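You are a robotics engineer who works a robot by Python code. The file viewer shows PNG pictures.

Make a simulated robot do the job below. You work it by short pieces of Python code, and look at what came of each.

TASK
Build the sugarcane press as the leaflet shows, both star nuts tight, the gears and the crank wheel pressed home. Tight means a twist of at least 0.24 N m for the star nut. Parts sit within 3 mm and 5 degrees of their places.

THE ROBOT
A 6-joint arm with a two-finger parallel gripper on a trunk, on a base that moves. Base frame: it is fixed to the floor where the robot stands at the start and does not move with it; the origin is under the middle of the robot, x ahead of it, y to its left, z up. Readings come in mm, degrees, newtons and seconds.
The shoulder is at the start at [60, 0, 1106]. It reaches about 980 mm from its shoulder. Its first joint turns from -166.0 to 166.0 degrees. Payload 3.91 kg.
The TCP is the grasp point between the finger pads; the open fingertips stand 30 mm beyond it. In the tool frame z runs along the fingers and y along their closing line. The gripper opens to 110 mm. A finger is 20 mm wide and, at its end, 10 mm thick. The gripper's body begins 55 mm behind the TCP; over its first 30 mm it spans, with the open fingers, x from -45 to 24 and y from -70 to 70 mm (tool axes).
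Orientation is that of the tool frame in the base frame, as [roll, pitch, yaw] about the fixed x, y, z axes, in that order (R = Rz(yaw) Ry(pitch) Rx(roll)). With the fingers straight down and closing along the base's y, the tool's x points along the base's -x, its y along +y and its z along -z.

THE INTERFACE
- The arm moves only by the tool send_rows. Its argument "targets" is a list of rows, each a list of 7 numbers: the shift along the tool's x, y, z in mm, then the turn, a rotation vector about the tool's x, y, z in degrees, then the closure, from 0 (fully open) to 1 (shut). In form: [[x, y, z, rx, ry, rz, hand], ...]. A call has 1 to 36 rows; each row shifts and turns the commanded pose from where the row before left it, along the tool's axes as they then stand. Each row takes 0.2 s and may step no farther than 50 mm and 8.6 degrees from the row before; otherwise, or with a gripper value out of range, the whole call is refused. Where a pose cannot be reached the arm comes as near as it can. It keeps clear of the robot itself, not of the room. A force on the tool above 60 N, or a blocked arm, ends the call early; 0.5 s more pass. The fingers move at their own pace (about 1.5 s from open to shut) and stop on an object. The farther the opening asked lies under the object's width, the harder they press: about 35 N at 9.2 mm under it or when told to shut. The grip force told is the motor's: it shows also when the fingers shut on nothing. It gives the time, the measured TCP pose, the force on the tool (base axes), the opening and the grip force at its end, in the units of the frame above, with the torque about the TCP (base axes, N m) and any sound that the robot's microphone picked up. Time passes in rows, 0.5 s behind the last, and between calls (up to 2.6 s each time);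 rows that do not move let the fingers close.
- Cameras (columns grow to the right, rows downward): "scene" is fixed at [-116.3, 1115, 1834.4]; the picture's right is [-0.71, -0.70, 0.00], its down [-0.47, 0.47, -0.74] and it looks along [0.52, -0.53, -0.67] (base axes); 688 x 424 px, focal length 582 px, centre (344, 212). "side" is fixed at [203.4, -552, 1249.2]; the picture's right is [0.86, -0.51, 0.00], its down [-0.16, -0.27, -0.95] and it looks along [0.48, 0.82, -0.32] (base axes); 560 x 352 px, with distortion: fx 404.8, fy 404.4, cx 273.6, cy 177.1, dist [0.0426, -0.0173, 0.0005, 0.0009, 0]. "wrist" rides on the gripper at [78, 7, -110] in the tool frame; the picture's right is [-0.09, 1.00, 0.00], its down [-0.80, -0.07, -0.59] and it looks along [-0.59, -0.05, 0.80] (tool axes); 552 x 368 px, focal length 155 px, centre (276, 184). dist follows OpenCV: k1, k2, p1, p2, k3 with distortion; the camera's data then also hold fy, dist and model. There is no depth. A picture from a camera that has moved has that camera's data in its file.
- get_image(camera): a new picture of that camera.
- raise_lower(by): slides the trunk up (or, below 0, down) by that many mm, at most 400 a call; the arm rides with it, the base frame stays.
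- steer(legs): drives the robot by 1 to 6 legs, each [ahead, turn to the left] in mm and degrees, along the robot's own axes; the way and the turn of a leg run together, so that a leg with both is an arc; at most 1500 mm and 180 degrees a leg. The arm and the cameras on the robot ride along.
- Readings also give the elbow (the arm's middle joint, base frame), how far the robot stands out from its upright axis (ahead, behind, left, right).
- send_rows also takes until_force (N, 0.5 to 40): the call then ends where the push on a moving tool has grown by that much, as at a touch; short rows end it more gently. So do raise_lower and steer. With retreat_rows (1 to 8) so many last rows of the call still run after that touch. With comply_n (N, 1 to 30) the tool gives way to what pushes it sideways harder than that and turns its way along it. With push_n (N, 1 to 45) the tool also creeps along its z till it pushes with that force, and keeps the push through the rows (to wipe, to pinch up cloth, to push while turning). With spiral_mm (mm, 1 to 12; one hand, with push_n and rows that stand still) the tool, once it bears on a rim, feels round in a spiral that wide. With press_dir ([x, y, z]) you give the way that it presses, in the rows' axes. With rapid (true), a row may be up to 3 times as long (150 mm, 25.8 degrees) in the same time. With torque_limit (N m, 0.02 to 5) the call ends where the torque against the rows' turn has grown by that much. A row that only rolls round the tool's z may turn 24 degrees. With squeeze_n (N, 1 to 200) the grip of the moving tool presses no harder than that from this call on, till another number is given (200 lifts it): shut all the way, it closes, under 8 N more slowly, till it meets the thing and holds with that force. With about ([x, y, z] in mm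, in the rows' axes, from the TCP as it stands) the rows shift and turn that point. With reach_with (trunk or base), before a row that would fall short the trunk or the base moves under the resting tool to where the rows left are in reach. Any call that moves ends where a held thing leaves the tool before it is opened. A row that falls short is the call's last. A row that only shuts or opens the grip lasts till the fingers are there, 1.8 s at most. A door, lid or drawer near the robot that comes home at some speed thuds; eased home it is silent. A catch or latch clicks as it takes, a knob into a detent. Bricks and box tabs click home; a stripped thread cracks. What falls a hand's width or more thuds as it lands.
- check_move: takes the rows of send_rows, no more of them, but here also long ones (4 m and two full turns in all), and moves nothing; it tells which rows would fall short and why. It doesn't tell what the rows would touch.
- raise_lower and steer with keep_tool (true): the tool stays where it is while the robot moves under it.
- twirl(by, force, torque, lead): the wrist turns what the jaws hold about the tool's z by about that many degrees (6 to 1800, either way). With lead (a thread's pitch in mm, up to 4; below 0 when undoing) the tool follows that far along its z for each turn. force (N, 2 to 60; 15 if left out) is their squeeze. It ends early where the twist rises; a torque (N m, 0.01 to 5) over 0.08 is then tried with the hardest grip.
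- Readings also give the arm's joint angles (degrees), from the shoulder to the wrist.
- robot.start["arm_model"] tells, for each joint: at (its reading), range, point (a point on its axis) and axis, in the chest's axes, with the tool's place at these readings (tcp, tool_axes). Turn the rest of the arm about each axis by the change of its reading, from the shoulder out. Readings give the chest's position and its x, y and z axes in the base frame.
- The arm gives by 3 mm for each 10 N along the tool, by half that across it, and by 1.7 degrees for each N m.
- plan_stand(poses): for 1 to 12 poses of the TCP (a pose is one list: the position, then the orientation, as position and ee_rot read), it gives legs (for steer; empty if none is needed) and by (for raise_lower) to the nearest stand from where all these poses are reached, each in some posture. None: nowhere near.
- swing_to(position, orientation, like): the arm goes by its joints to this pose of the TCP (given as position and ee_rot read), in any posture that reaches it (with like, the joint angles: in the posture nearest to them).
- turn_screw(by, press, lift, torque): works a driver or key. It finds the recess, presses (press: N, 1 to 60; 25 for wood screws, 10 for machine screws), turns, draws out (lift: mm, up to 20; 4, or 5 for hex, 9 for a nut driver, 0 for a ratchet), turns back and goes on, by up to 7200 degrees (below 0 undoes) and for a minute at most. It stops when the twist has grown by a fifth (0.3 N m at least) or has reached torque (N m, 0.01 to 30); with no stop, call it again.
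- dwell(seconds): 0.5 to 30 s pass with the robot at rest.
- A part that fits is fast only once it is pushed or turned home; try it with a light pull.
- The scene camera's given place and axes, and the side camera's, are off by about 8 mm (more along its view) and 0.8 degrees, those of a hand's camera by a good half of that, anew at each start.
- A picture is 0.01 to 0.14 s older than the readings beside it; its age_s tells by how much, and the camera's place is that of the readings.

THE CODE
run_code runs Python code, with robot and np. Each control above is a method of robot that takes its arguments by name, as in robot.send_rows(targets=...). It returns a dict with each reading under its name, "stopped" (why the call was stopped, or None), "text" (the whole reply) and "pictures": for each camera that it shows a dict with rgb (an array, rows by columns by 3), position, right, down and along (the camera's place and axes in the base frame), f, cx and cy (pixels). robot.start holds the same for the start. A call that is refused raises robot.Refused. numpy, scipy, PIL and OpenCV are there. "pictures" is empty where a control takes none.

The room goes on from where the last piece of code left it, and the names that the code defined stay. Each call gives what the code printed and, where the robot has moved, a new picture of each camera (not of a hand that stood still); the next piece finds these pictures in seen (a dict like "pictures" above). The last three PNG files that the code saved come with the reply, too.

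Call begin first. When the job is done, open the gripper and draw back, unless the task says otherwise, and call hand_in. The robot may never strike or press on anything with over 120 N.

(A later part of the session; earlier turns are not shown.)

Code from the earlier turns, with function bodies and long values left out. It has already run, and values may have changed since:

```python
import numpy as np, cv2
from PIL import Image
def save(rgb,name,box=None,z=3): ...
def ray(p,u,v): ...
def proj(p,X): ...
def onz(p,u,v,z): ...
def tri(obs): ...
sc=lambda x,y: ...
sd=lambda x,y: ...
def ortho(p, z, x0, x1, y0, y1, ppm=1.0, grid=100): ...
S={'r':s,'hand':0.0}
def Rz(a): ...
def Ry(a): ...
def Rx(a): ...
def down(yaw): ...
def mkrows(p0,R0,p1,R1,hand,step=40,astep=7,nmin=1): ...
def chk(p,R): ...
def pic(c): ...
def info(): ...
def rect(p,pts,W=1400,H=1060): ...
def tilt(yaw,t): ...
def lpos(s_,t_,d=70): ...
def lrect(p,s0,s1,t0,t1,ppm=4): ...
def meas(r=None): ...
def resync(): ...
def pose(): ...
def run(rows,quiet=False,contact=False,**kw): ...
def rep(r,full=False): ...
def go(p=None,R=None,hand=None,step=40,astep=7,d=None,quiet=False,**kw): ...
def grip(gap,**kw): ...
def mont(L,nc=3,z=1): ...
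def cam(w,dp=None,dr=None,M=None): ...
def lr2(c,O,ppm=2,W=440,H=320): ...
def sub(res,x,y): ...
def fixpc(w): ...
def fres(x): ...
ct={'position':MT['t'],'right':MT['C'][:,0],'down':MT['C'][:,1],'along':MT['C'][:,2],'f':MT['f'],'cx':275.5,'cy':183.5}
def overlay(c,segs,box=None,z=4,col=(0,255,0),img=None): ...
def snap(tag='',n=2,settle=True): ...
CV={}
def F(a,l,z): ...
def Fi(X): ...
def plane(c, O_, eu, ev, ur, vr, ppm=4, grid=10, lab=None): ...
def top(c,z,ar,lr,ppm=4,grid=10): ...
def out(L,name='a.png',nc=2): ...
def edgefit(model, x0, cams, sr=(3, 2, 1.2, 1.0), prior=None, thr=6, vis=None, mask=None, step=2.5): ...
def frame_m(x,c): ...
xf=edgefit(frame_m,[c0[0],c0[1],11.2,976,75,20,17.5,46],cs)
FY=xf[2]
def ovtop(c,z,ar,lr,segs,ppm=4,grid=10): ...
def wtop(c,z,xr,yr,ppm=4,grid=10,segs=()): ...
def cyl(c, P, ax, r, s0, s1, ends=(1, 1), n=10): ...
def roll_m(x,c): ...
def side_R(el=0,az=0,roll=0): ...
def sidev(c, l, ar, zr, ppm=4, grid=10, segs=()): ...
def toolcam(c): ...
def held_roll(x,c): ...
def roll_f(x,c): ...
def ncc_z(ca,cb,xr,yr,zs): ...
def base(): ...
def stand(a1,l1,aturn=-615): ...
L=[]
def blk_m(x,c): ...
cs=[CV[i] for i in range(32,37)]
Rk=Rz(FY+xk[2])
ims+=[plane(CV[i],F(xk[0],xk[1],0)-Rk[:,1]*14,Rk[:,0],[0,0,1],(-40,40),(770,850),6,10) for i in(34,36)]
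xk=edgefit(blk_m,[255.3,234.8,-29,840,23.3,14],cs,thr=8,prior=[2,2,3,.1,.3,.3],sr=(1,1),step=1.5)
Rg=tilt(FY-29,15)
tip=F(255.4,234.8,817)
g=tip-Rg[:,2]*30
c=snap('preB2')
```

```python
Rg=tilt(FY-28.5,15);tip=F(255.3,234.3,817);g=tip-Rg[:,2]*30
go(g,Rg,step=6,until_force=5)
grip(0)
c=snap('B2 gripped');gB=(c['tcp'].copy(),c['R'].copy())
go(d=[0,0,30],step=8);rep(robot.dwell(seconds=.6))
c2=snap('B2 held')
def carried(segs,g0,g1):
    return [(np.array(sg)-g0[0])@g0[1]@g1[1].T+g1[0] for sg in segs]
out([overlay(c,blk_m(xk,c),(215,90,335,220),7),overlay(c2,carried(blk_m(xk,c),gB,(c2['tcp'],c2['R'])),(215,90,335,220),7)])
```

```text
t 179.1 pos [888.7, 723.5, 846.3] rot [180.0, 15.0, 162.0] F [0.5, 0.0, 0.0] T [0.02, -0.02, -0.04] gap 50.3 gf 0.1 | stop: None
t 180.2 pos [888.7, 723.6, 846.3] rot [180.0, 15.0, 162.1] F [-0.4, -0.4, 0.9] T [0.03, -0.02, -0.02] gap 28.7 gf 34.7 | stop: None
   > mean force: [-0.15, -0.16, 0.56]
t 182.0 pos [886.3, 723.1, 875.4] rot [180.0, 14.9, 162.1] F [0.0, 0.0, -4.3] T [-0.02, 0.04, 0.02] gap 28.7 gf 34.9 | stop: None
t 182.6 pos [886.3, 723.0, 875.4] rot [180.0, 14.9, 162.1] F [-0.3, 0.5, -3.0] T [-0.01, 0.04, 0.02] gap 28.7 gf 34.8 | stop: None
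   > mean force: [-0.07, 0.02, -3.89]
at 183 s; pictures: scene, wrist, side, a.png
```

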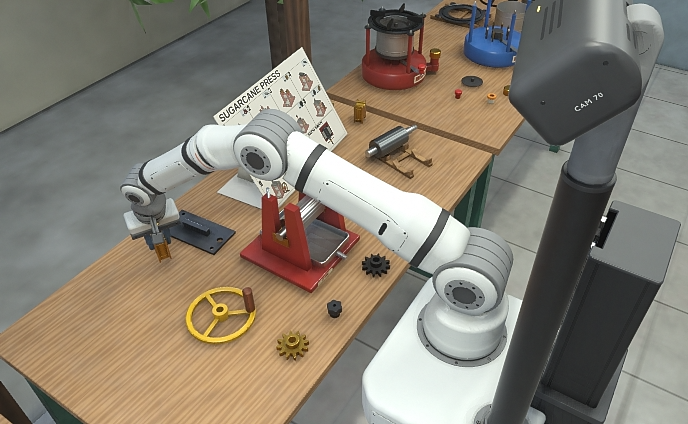

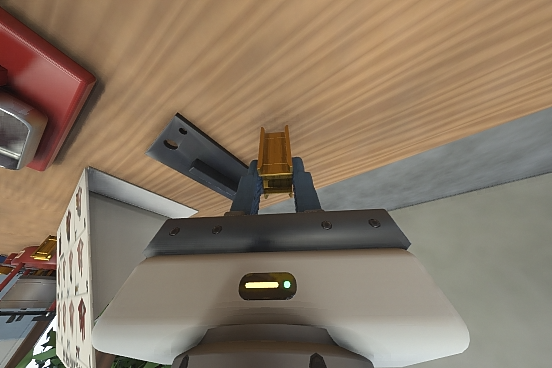

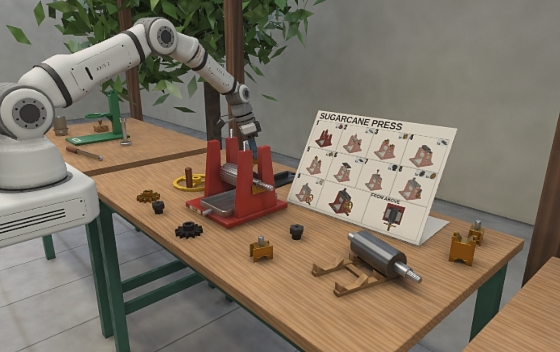

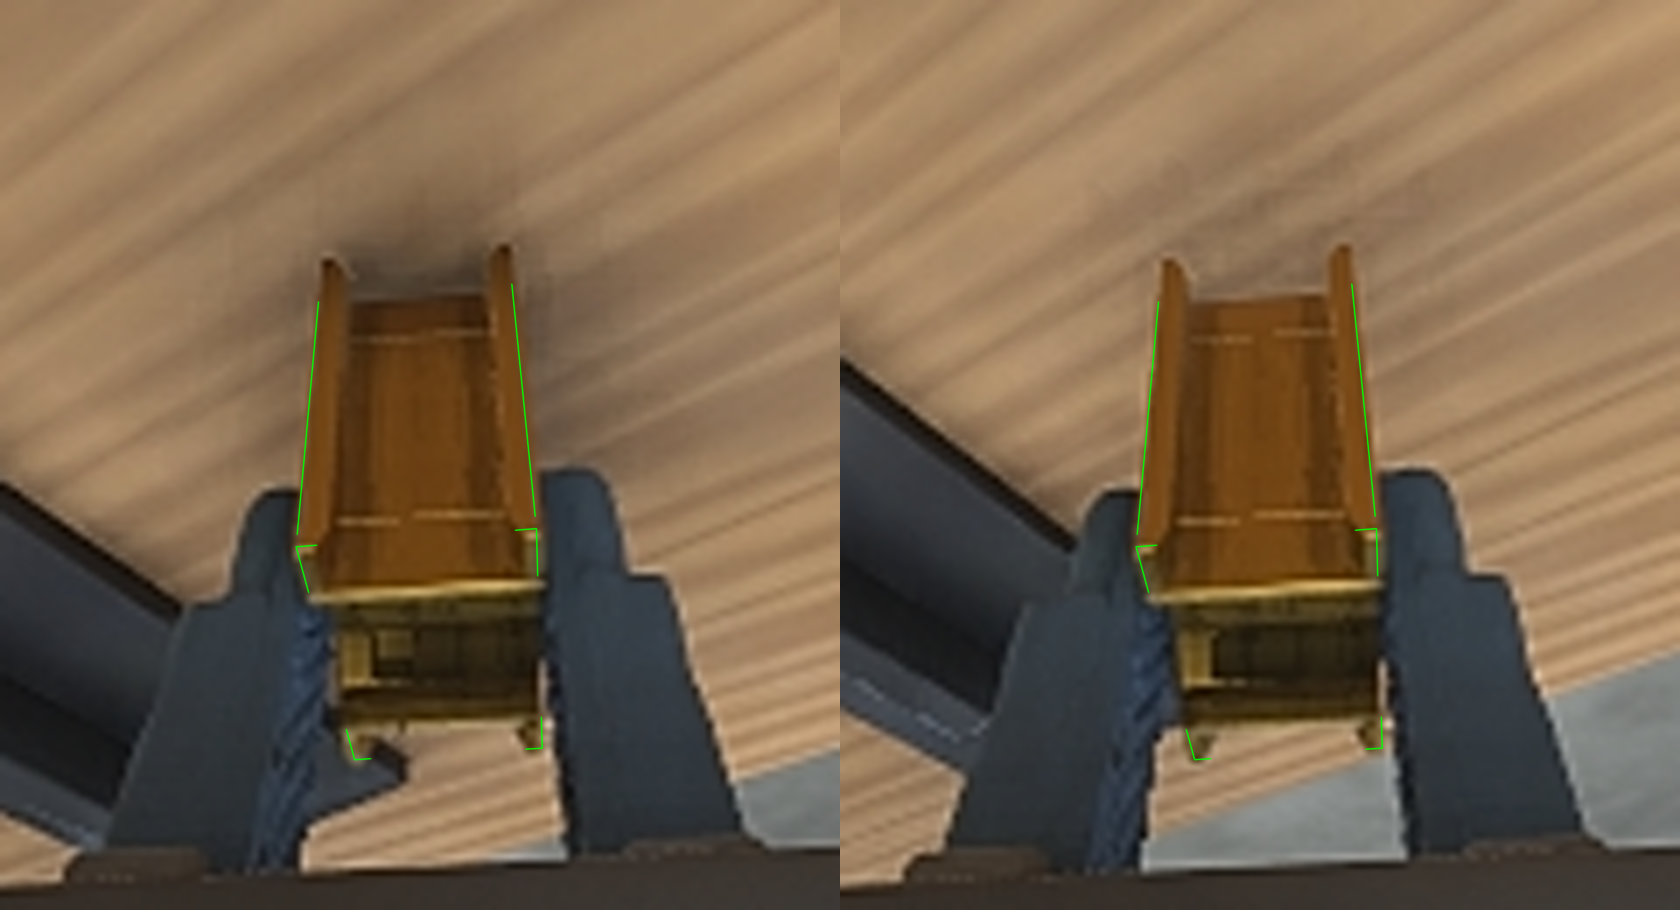

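```python
off=gB[1].T@(F(255.3,234.3,780)-gB[0]);off[1]=0;print(off)
Rp=tilt(FY,15)
def tcp_for(pt,R,off): return np.array(pt)-R@off
go(F(200,235,1000),Rg,quiet=True);go(F(150,200,1090),Rp,quiet=True)
go(tcp_for(F(0,74,1020),Rp,off),Rp,step=20,quiet=True)
go(tcp_for(F(0,74,990),Rp,off),Rp,step=6)
def mkmask(gap,extra=()):
    m=np.full((368,552),255,np.uint8)
    cv2.fillPoly(m,[np.array([(85,368),(85,325),(138,245),(160,213),(403,204),(412,240),(474,325),(474,368)])],0)
    bx=[((-12,12),(sg*gap/2,sg*(gap/2+17)),(-55,32)) for sg in(1,-1)]
    P=[np.array([(x,y,z) for x in b[0] for y in b[1] for z in b[2]]) for b in bx]+list(extra)
    for p in P: cv2.fillConvexPoly(m,cv2.convexHull(proj(ct,p).round().astype(np.int32)),0)
    return cv2.erode(m,np.ones((5,5)))
def locate(c,mask,model=None,sr=(3,2,1.2,1)):
    model=model or (lambda c:frame_m(xf,c))
    d=edgefit(lambda x,c:[np.array(sg)+x for sg in model(c)],[0,0,0],[c],prior=[1.5,1.5,1.5],mask=mask,sr=sr,step=1.5)
    c2=dict(c);c2['position']=c['position']-d;c2['tcp']=c['tcp']-d
    return c2
def boxpts(off,Rrel,ha,hl,h): return np.array([off+Rrel@np.array([u,v,z]) for u in(-ha,ha) for v in(-hl,hl) for z in(0,h)])
mk=mkmask(28,[boxpts(off,Rp.T@Rz(FY),23.5,14.5,60)])
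c=snap('B2 over');cl=locate(c,mk)
print('bottom at',Fi(cl['tcp']+cl['R']@off),'by reading',Fi(c['tcp']+c['R']@off))
Image.fromarray(overlay(cl,frame_m(xf,0),(80,20,380,220),5)).save('a.png')
```

```text
[ 9.79606214  0.         65.55554186]
t 190.2 pos [669.5, 513.7, 1055.1] rot [-180.0, 14.9, -169.2] F [-0.2, 1.0, -3.3] T [0.01, 0.03, 0.01] gap 28.7 gf 34.8 | stop: None
n 172 med px 0.10126343201913987 x [-0.6, -0.89, -0.37]
bottom at [  1.8068132   74.11423772 989.15235473] by reading [  1.05116654  73.35147593 988.77962234]
at 191 s; pictures: scene, wrist, side, a.png
```

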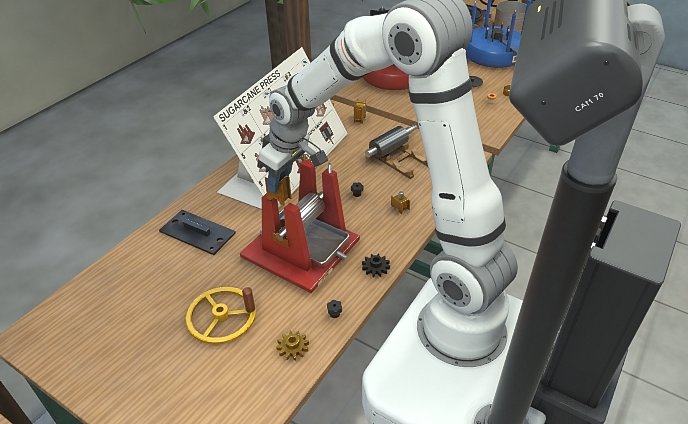

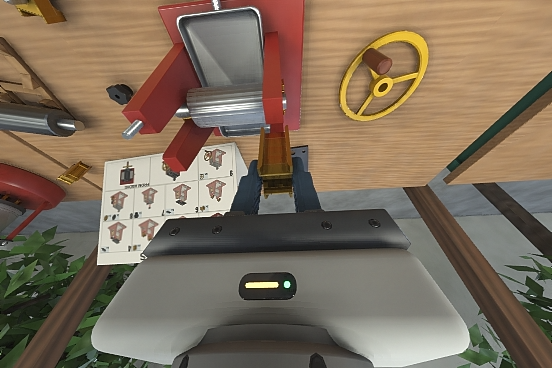

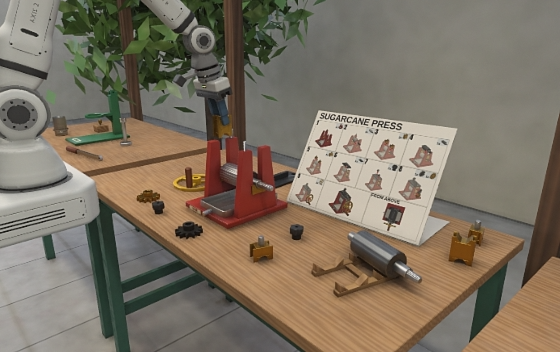

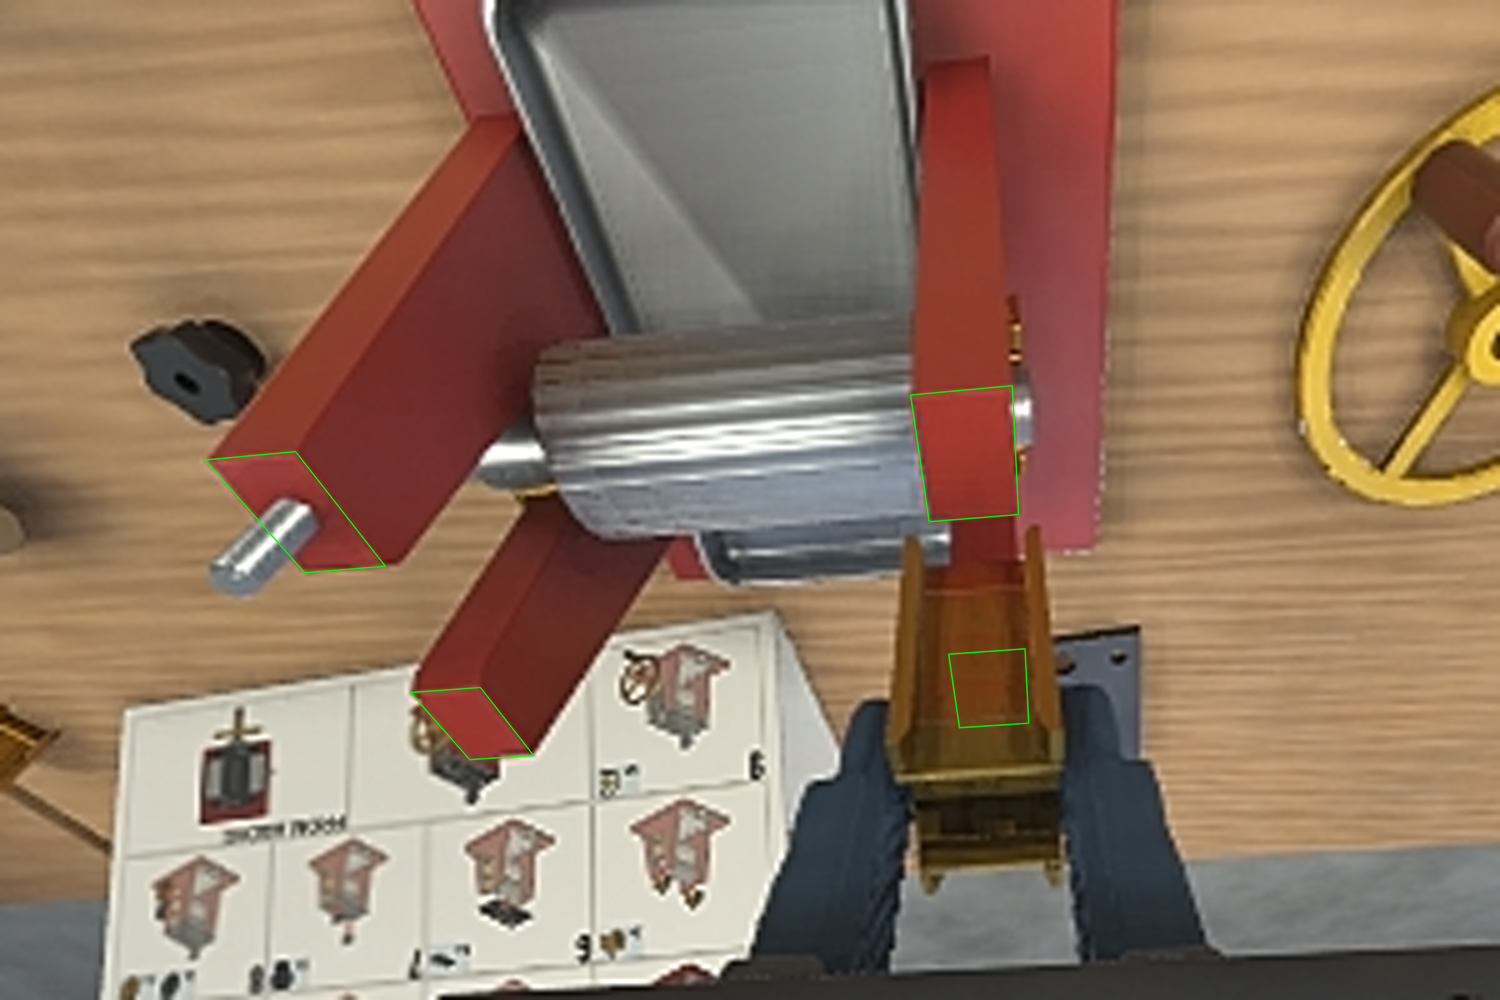

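```python
def Fv(v): return (np.array(v,float)@Rz(FY))
def mf(sec=.6):
    r=robot.dwell(seconds=sec);S['r']=r
    return Fv(r['mean force'])
def setp(cl,P=.05): S['p']=cl['tcp'].copy();S['P']=P
def dF(a=0,l=0,z=0): return Rz(FY)@np.array([a,l,z],float)
go(d=dF(-1.5,0,-4),step=2,quiet=True)
r=go(d=dF(0,0,-16),step=1.5,until_force=5)
print(mf(),Fi(S['p']+S['R']@off))
c=snap('B2 in');cl=locate(c,mk);print('bottom at',Fi(cl['tcp']+cl['R']@off))
Image.fromarray(overlay(cl,frame_m(xf,0),(180,40,360,220),5)).save('a.png')
```

```text
t 194.1 pos [667.7, 515.4, 1035.7] rot [-179.9, 15.0, -169.2] F [0.5, -0.3, -2.8] T [0.0, -0.05, -0.01] gap 28.7 gf 34.7 | stop: None
[ 0.23112344  0.03717466 -3.82      ] [-1.74763748e-01  7.36931774e+01  9.69660203e+02]
n 146 med px 0.1935011867477568 x [0.15, -0.27, -0.39]
bottom at [1.73617690e-01 7.44830848e+01 9.69546699e+02]
at 195 s; pictures: scene, wrist, side, a.png
```

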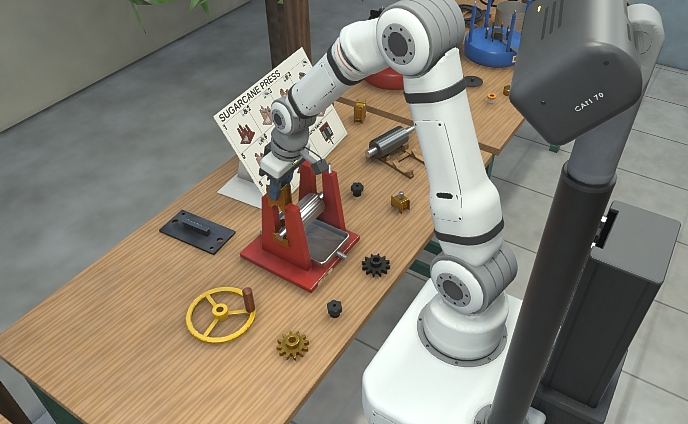

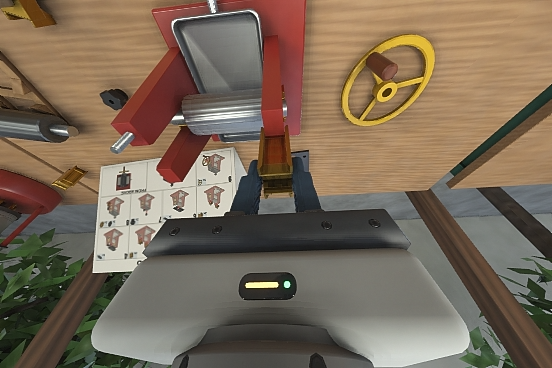

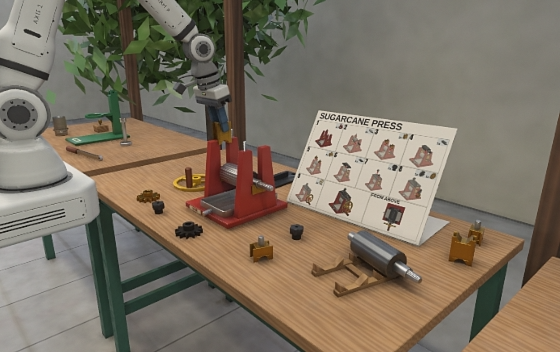

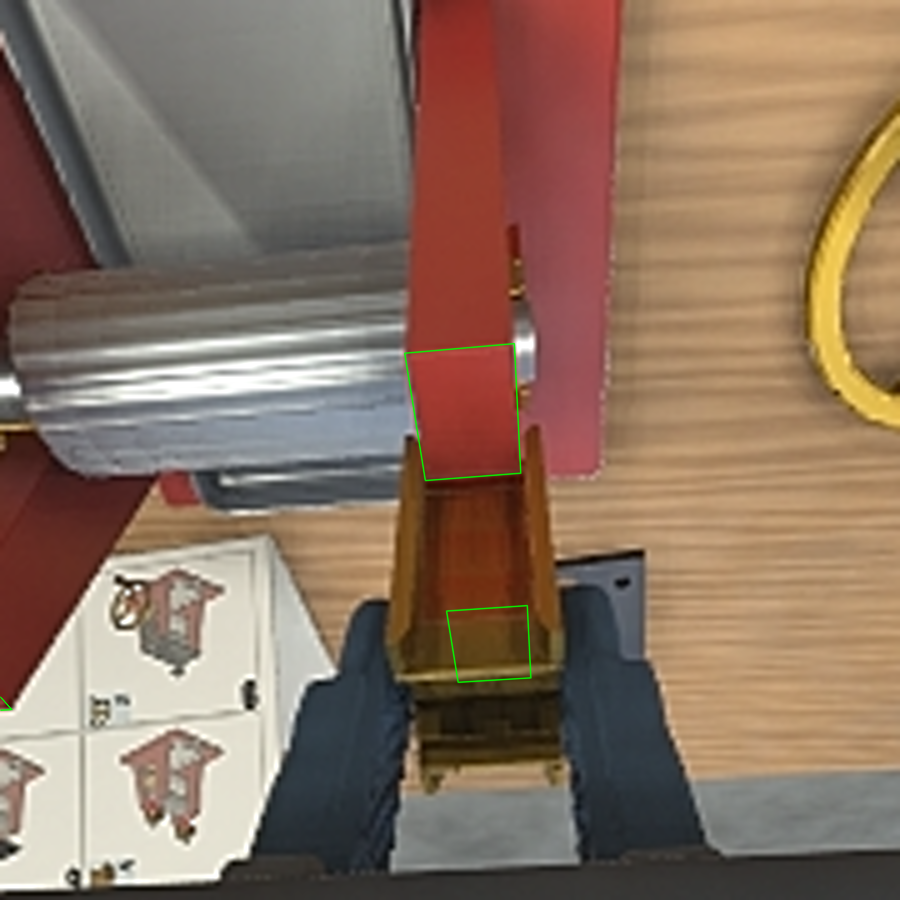

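```python
r=go(d=dF(0,-0.3,-40),step=3,until_force=6);print(mf(),Fi(S['p']+S['R']@off))
if not r['stopped']:
    r=go(d=dF(0,0,-38),step=3,until_force=6);print(mf(),Fi(S['p']+S['R']@off))
if not r['stopped']:
    r=go(d=dF(0,0,-15),step=1,until_force=7);print(mf(),Fi(S['p']+S['R']@off))
```

```text
t 198.5 pos [667.7, 514.9, 995.2] rot [-179.9, 15.0, -169.2] F [-0.5, -0.1, -3.4] T [-0.03, 0.01, 0.01] gap 28.7 gf 34.9 | stop: None
[-0.40772424 -0.26806892 -3.6       ] [2.44188307e-02 7.35522274e+01 9.29576160e+02]
t 202.1 pos [666.8, 514.7, 957.8] rot [-179.9, 15.1, -169.2] F [2.2, -1.0, -2.3] T [0.0, 0.0, -0.02] gap 28.7 gf 34.8 | stop: None
[ 0.15140653 -1.01664943 -3.53      ] [4.65459077e-03 7.36638390e+01 8.91682162e+02]
t 205.2 pos [667.3, 515.1, 951.2] rot [-180.0, 15.0, -169.1] F [0.4, -0.4, -1.4] T [-0.02, 0.09, 0.01] gap 28.7 gf 35.3 | stop: stopped in row 10: the force on the tool changed by as much as was asked; the commanded pose now lies on the row's line, as far along as the tool got
[-0.45595963  0.11790174 -1.88      ] [2.07100513e-01 7.44073550e+01 8.85342802e+02]
at 206 s; pictures: scene, wrist, side
```

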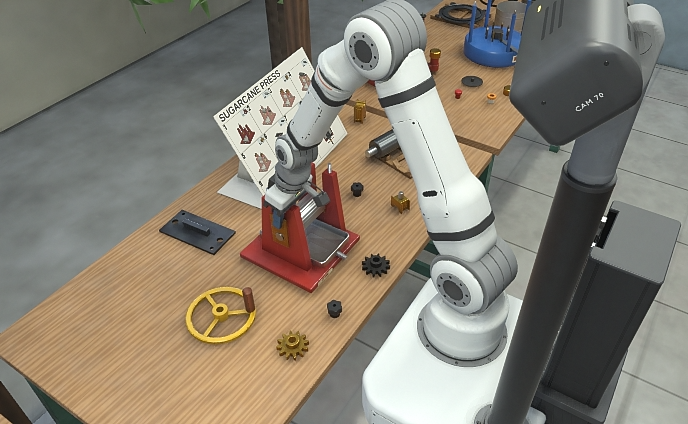

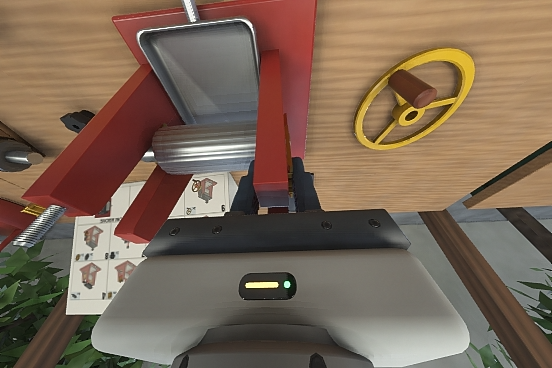

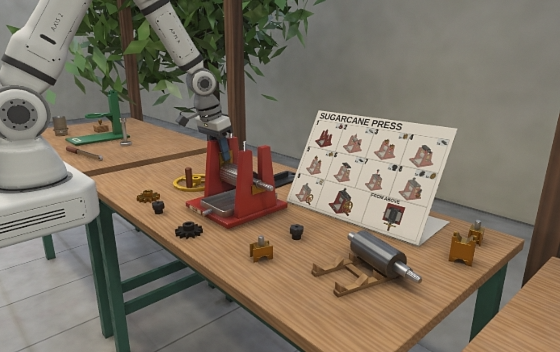

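```python
grip(44)
go(d=[0,0,40],step=8,until_force=6)
go(F(0,74,1070),None,quiet=True)
go(F(0,230,1070),tilt(FY-90,20),hand=0,quiet=True)
go(F(0,140,960),tilt(FY-90,45),quiet=True)
c=snap('B2 chk')
out([sidev(c,88,(-60,60),(840,1000),6),cv2.resize(c['rgb'][:240,180:360],None,fx=4,fy=4,interpolation=cv2.INTER_CUBIC)])
```

```text
t 206.6 pos [667.5, 515.2, 951.0] rot [-180.0, 15.0, -169.1] F [0.4, 0.0, 0.0] T [0.01, -0.01, 0.01] gap 44.2 gf 0.2 | stop: None
   > mean force: [0.15, -0.2, -0.83]
t 208.8 pos [668.0, 515.8, 990.0] rot [-180.0, 15.0, -169.2] F [-0.6, 0.1, 1.1] T [0.05, 0.01, 0.01] gap 44.2 gf 0.0 | stop: None
at 215 s; pictures: scene, wrist, side, a.png
```

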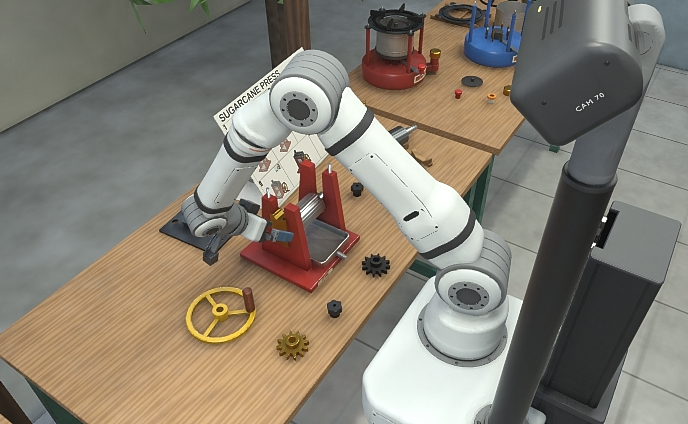

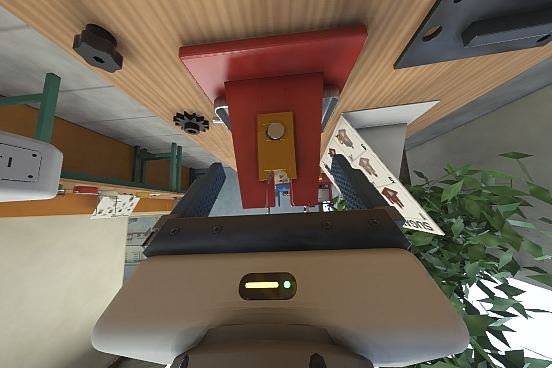

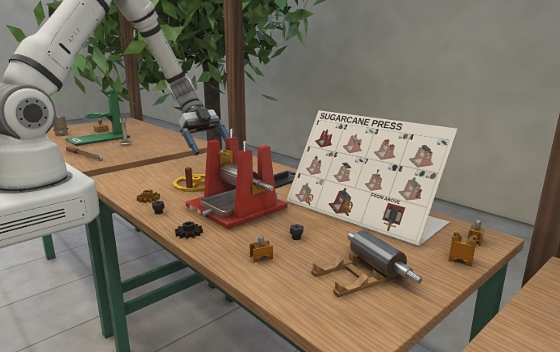

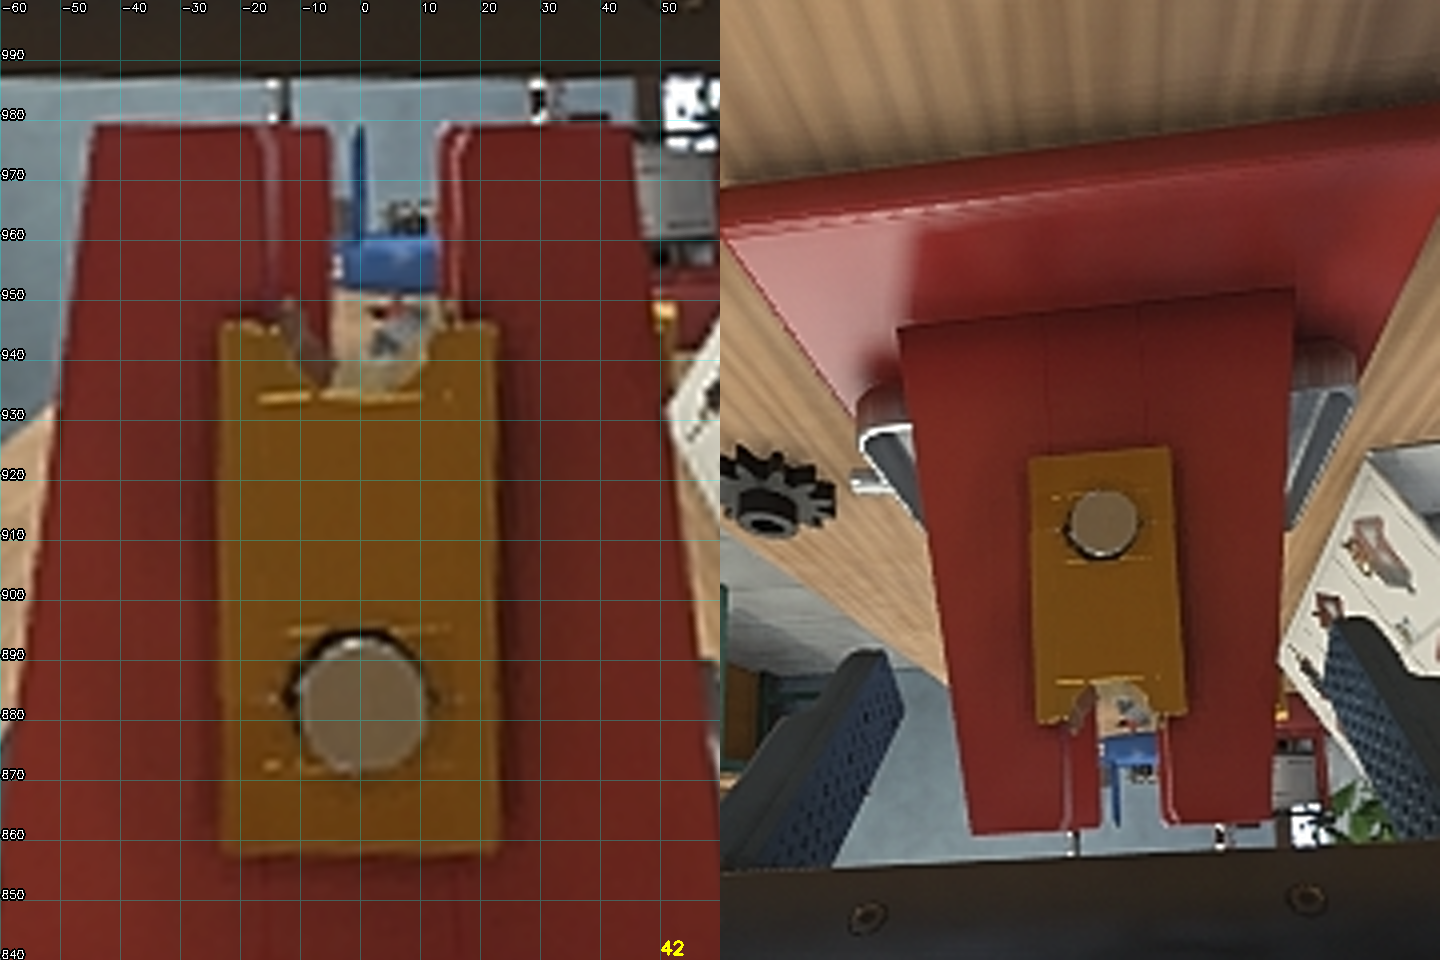

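```python
go(F(0,220,1080),tilt(FY-90,20),quiet=True)
stand(-540,-380)
go(F(100,-540,1050),down(FY),quiet=True)
L=[snap('B1')]
out([top(L[0],800,(100,400),(-680,-400),3,20)],'a.png',1)
```

```text
t 220.7 pos [476.3, 552.8, 1178.9] rot [180.0, 0.3, -169.3] F [-0.2, 0.2, 0.2] T [0.0, -0.03, 0.0] gap 110.0 gf 0.0 | stop: None
t 232.7 pos [580.3, 18.8, 1178.5] rot [-180.0, 0.5, -170.3] F [-0.3, -0.2, 0.5] T [-0.02, 0.01, 0.01] gap 110.0 gf 0.1 | stop: None
(np.float64(-614.8149396733212), np.float64(-389.3703248157176), np.float64(-0.469640117175512))
t 234.3 pos [652.5, 38.8, 1179.1] rot [180.0, 0.5, -169.9] F [-0.2, -1.0, 0.0] T [-0.01, -0.02, -0.02] gap 110.0 gf 0.1 | stop: None
t 234.8 pos [652.8, 38.8, 1179.0] rot [180.0, 0.5, -169.9] F [-0.1, -0.5, -0.2] T [0.03, -0.02, -0.01] gap 110.0 gf 0.2 | stop: None
   > mean force: [0.24, 0.14, 0.22]
(np.float64(-540.398777001556), np.float64(-387.84561723412094), np.float64(-0.07965052875328738))
  (off by [-0.3 -3.3 -1.4] )
at 237 s; pictures: scene, wrist, side, a.png
```

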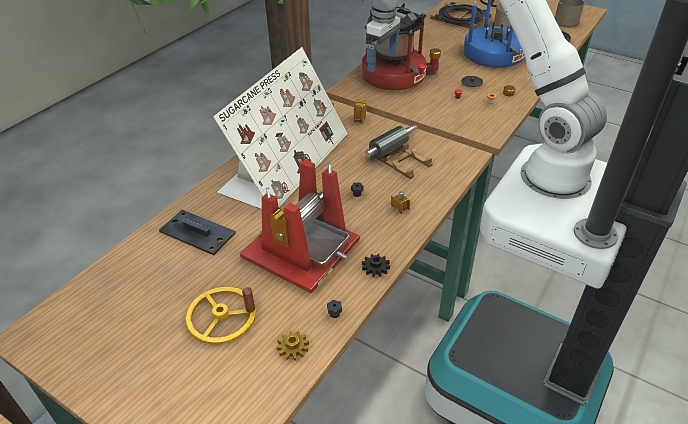

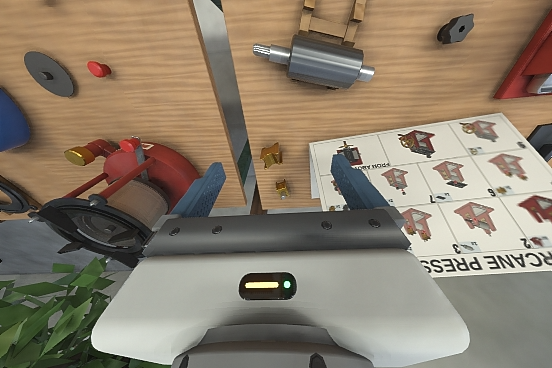

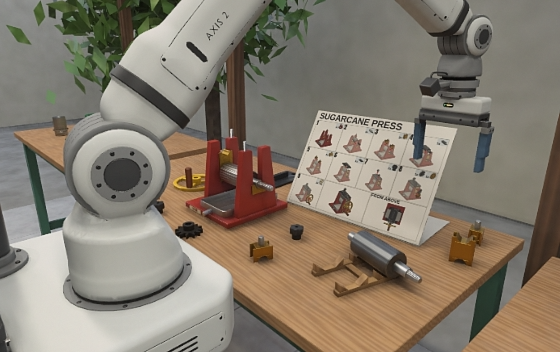

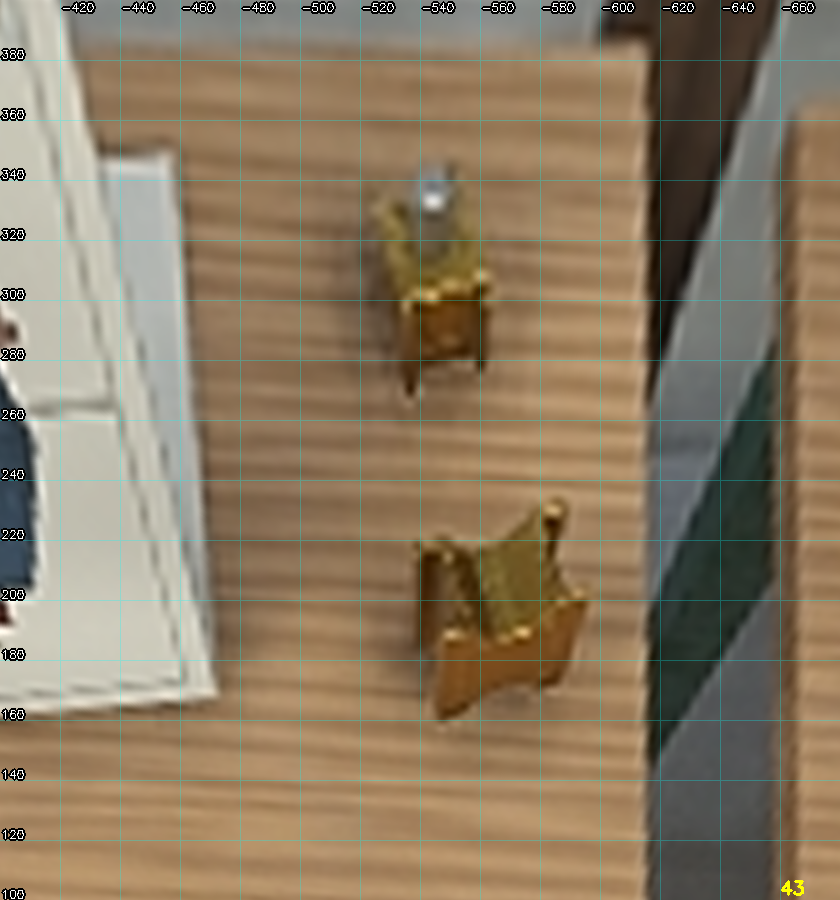

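```python
L=[]
for a,l,z,R in [(200,-570,930,down(FY)),(300,-565,915,tilt(FY,20)),(200,-560,905,down(FY+60)),(190,-550,900,down(FY+107))]:
    r=go(F(a,l,z),R,hand=1-70/110)
    if r['stopped']: break
    L.append(snap('B1'))
print([c['i'] for c in L]);info()
out([top(c,840,(150,230),(-605,-525),5) for c in L]+[top(c,815,(260,340),(-585,-505),5) for c in L],'b.png',4)
```

```text
t 238.7 pos [992.4, -77.7, 928.5] rot [-179.8, -0.5, -169.0] F [-0.8, 1.0, -0.2] T [0.01, 0.0, 0.04] gap 70.0 gf 0.0 | stop: None
t 240.3 pos [1086.7, -54.6, 915.6] rot [179.7, 20.0, -169.1] F [-0.5, 1.5, -0.7] T [0.04, 0.0, 0.02] gap 70.0 gf 0.0 | stop: None
t 243.1 pos [990.6, -67.9, 906.6] rot [-179.6, -0.1, -109.1] F [0.7, -0.1, -0.9] T [-0.03, -0.02, 0.03] gap 70.0 gf 0.0 | stop: None
t 245.3 pos [979.7, -61.5, 900.2] rot [180.0, -0.1, -62.1] F [0.8, -0.9, 0.2] T [0.01, 0.01, 0.02] gap 70.0 gf 0.1 | stop: None
[44, 45, 46, 47]
{'joint angles': [13.5, 59.1, 0.0, 64.7, 0.0, 56.3, -120.4], 'elbow': [651.1, -48.0, 1280.2], 'trunk travel left (down, up)': [-531.0, 79.0], 'robot x, y, heading': [233.5, -40.2, 10.9], 'chest position': [230.9, -39.2, 1106.5], 'stands out': [793.0, 260.0, 263.0, 263.0]}
at 246 s; pictures: scene, wrist, side, b.png
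```

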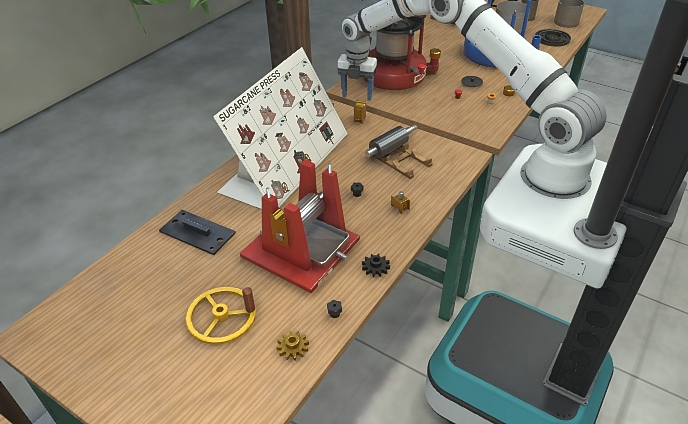

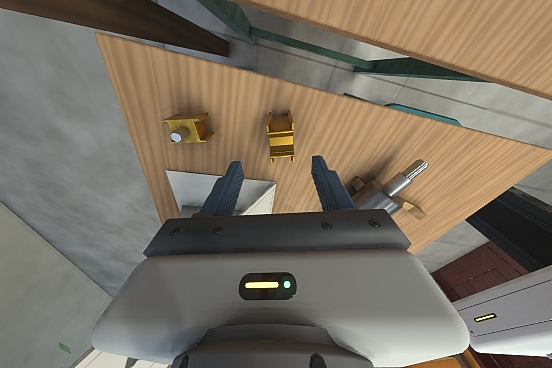

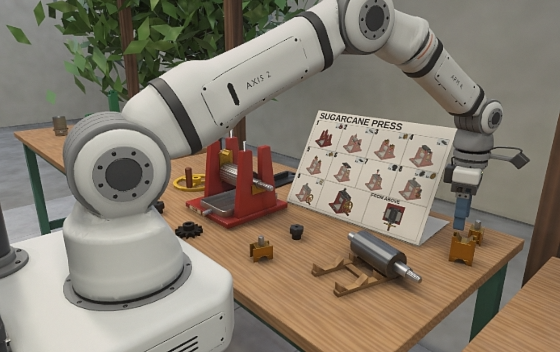

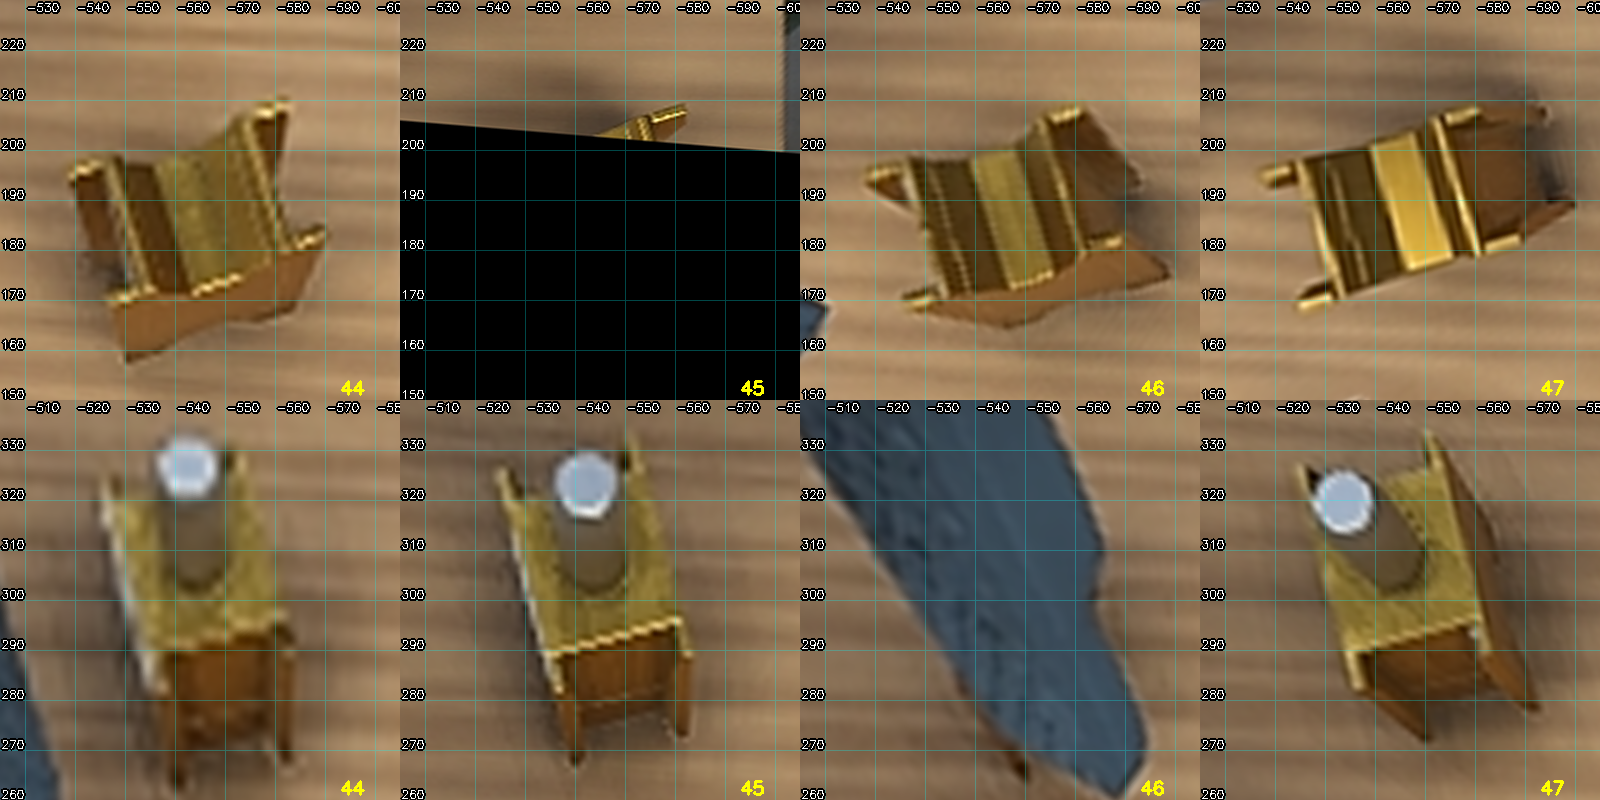

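```python
xk=edgefit(blk_m,[189.1,-563.4,107.4,840,23.3,14],[CV[44],CV[46],CV[47]],thr=8,prior=[2,2,3,.3,.3,.3],sr=(1,1),step=1.5)
Rg=down(FY+107.3);g=F(189.1,-563.4,847)
go(g+[0,0,35],Rg,hand=1-50/110,quiet=True)
c=snap('preB1')
xk2=edgefit(blk_m,xk,[c],thr=8,prior=[2,2,1,.1,.1,.1],sr=(1.5,1),step=1.5,mask=mkmask(50))
go(g,Rg,step=6,until_force=5)
grip(0)
c1=snap('B1 gripped');gB=(c1['tcp'].copy(),c1['R'].copy())
go(d=[0,0,30],step=8);print(mf())
c2=snap('B1 held')
out([overlay(c,blk_m(xk,c),(215,90,335,220),5),overlay(c1,blk_m(xk,c1),(215,90,335,220),5),overlay(c2,carried(blk_m(xk,c1),gB,(c2['tcp'],c2['R'])),(215,90,335,220),5)],'a.png',3)
off=gB[1].T@(F(xk[0],xk[1],780)-gB[0]);print(off)
```

```text
n 230 med px 0.11759178663476373 x [188.53, -564.33, 108.71, 840.04, 22.95, 13.91]
n 76 med px 0.10462959656225515 x [188.23, -564.91, 108.42, 840.04, 22.97, 13.91]
t 249.1 pos [981.0, -74.6, 846.9] rot [179.9, 0.1, -61.8] F [1.0, -0.4, -0.1] T [0.04, 0.01, 0.01] gap 50.1 gf 0.1 | stop: None
t 250.4 pos [981.4, -74.6, 846.6] rot [179.8, 0.1, -61.8] F [-0.6, -1.4, 0.2] T [-0.05, -0.01, 0.0] gap 29.0 gf 35.3 | stop: None
   > mean force: [-0.31, -0.16, 0.28]
t 252.2 pos [981.9, -75.0, 876.3] rot [179.8, 0.1, -61.7] F [-0.2, 0.3, -3.2] T [0.02, -0.01, -0.01] gap 29.0 gf 34.5 | stop: None
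[ 0.17678473 -0.03386973 -3.44      ]
[ 0.5415053   0.95062422 66.20143947]
at 253 s; pictures: scene, wrist, side, a.png
```

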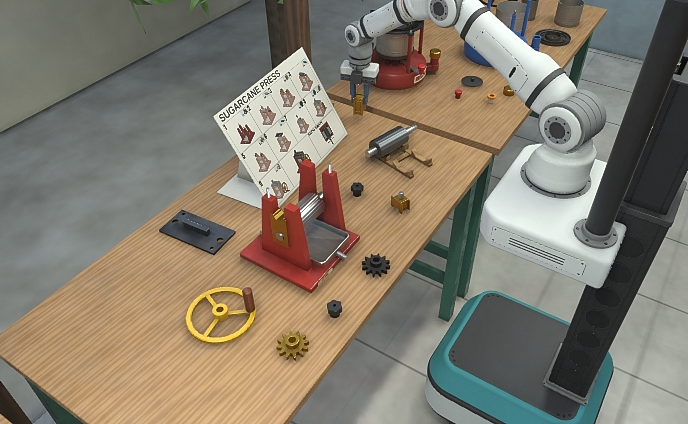

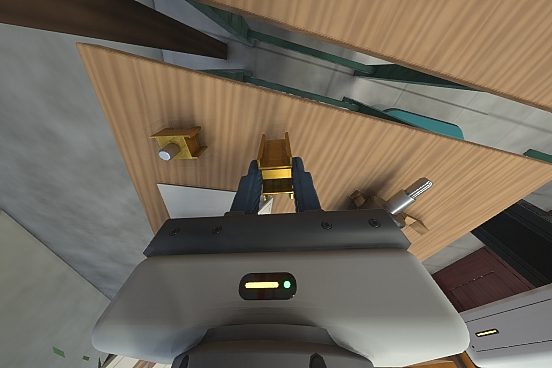

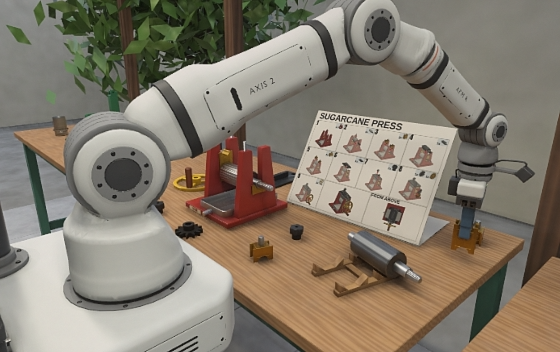

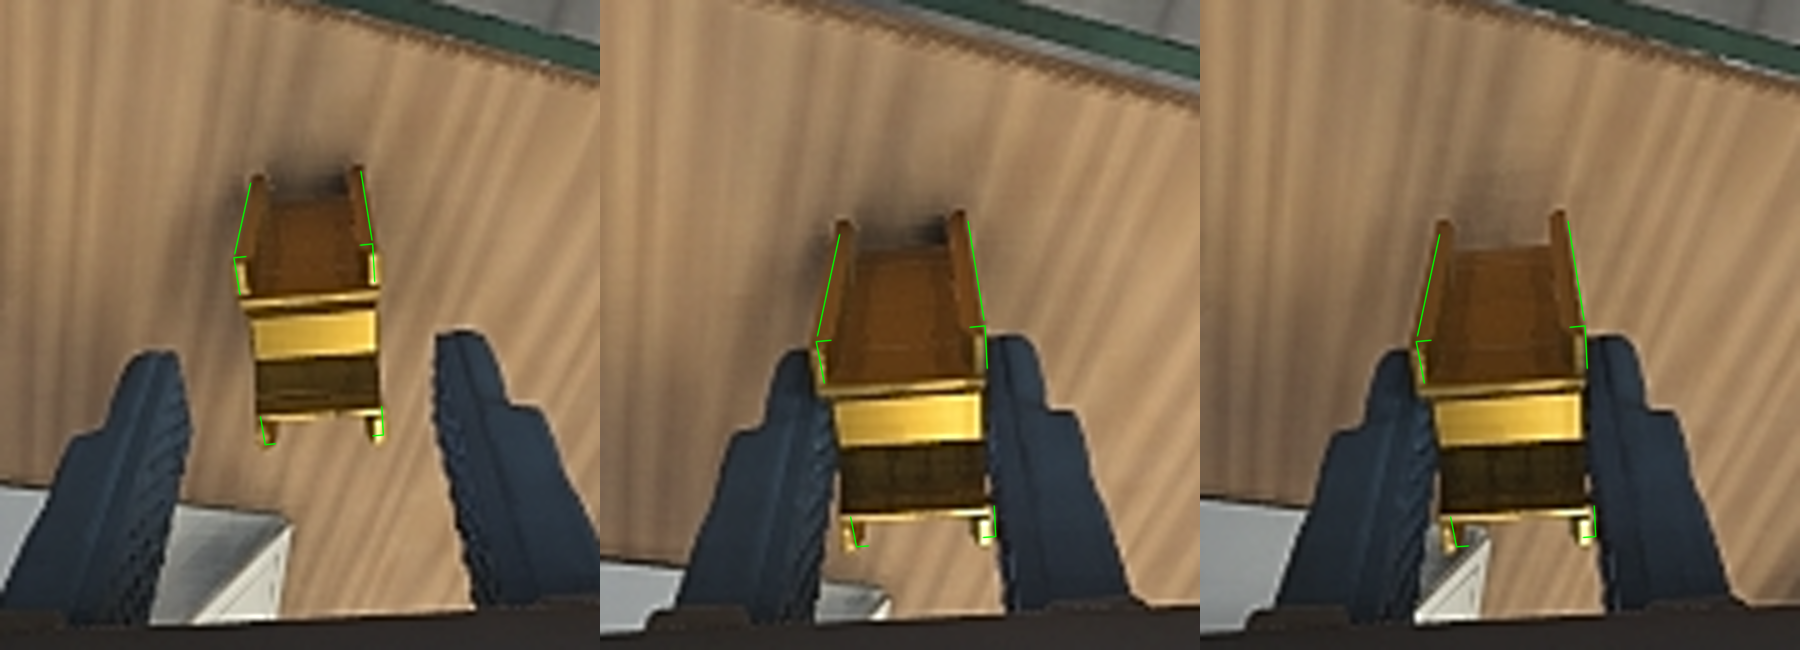

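```python
off=np.array([0.2,0,66.4]);Rp=down(FY)
go(F(100,-560,1000),Rg,quiet=True);go(F(0,-400,1100),down(FY+50),quiet=True)
go(tcp_for(F(0,-74,1025),Rp,off),Rp,step=25,quiet=True)
go(tcp_for(F(0,-74,1008),Rp,off),Rp,step=6,quiet=True)
mk=mkmask(28,[boxpts(off,Rp.T@Rz(FY),23.5,14.5,60)])
c=snap('B1 over');cl=locate(c,mk);setp(cl)
print('bottom at',Fi(cl['tcp']+cl['R']@off),'by reading',Fi(c['tcp']+c['R']@off))
go(tcp_for(F(0,-74,986),Rp,off),Rp,step=3,until_force=4)
c=snap('B1 over');cl=locate(c,mk);setp(cl)
print('bottom at',Fi(cl['tcp']+cl['R']@off),'by reading',Fi(c['tcp']+c['R']@off))
Image.fromarray(overlay(cl,frame_m(xf,0),(200,20,500,220),5)).save('a.png')
```

```text
n 169 med px 0.16948631405366726 x [-0.76, -0.74, -0.33]
bottom at [   1.29148681  -73.52631809 1008.9407177 ] by reading [ 4.08126966e-01 -7.41056472e+01  1.00861122e+03]
t 263.6 pos [703.2, 370.1, 1051.5] rot [-179.8, -0.2, -169.4] F [0.8, -0.2, -3.3] T [-0.02, 0.0, -0.03] gap 29.0 gf 35.5 | stop: None
n 161 med px 0.18472982951002612 x [-0.24, -0.44, -1.15]
bottom at [ 1.30535523e-01 -7.37842545e+01  9.85868322e+02] by reading [-1.91764814e-01 -7.41723970e+01  9.84719672e+02]
at 264 s; pictures: scene, wrist, side, a.png
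```

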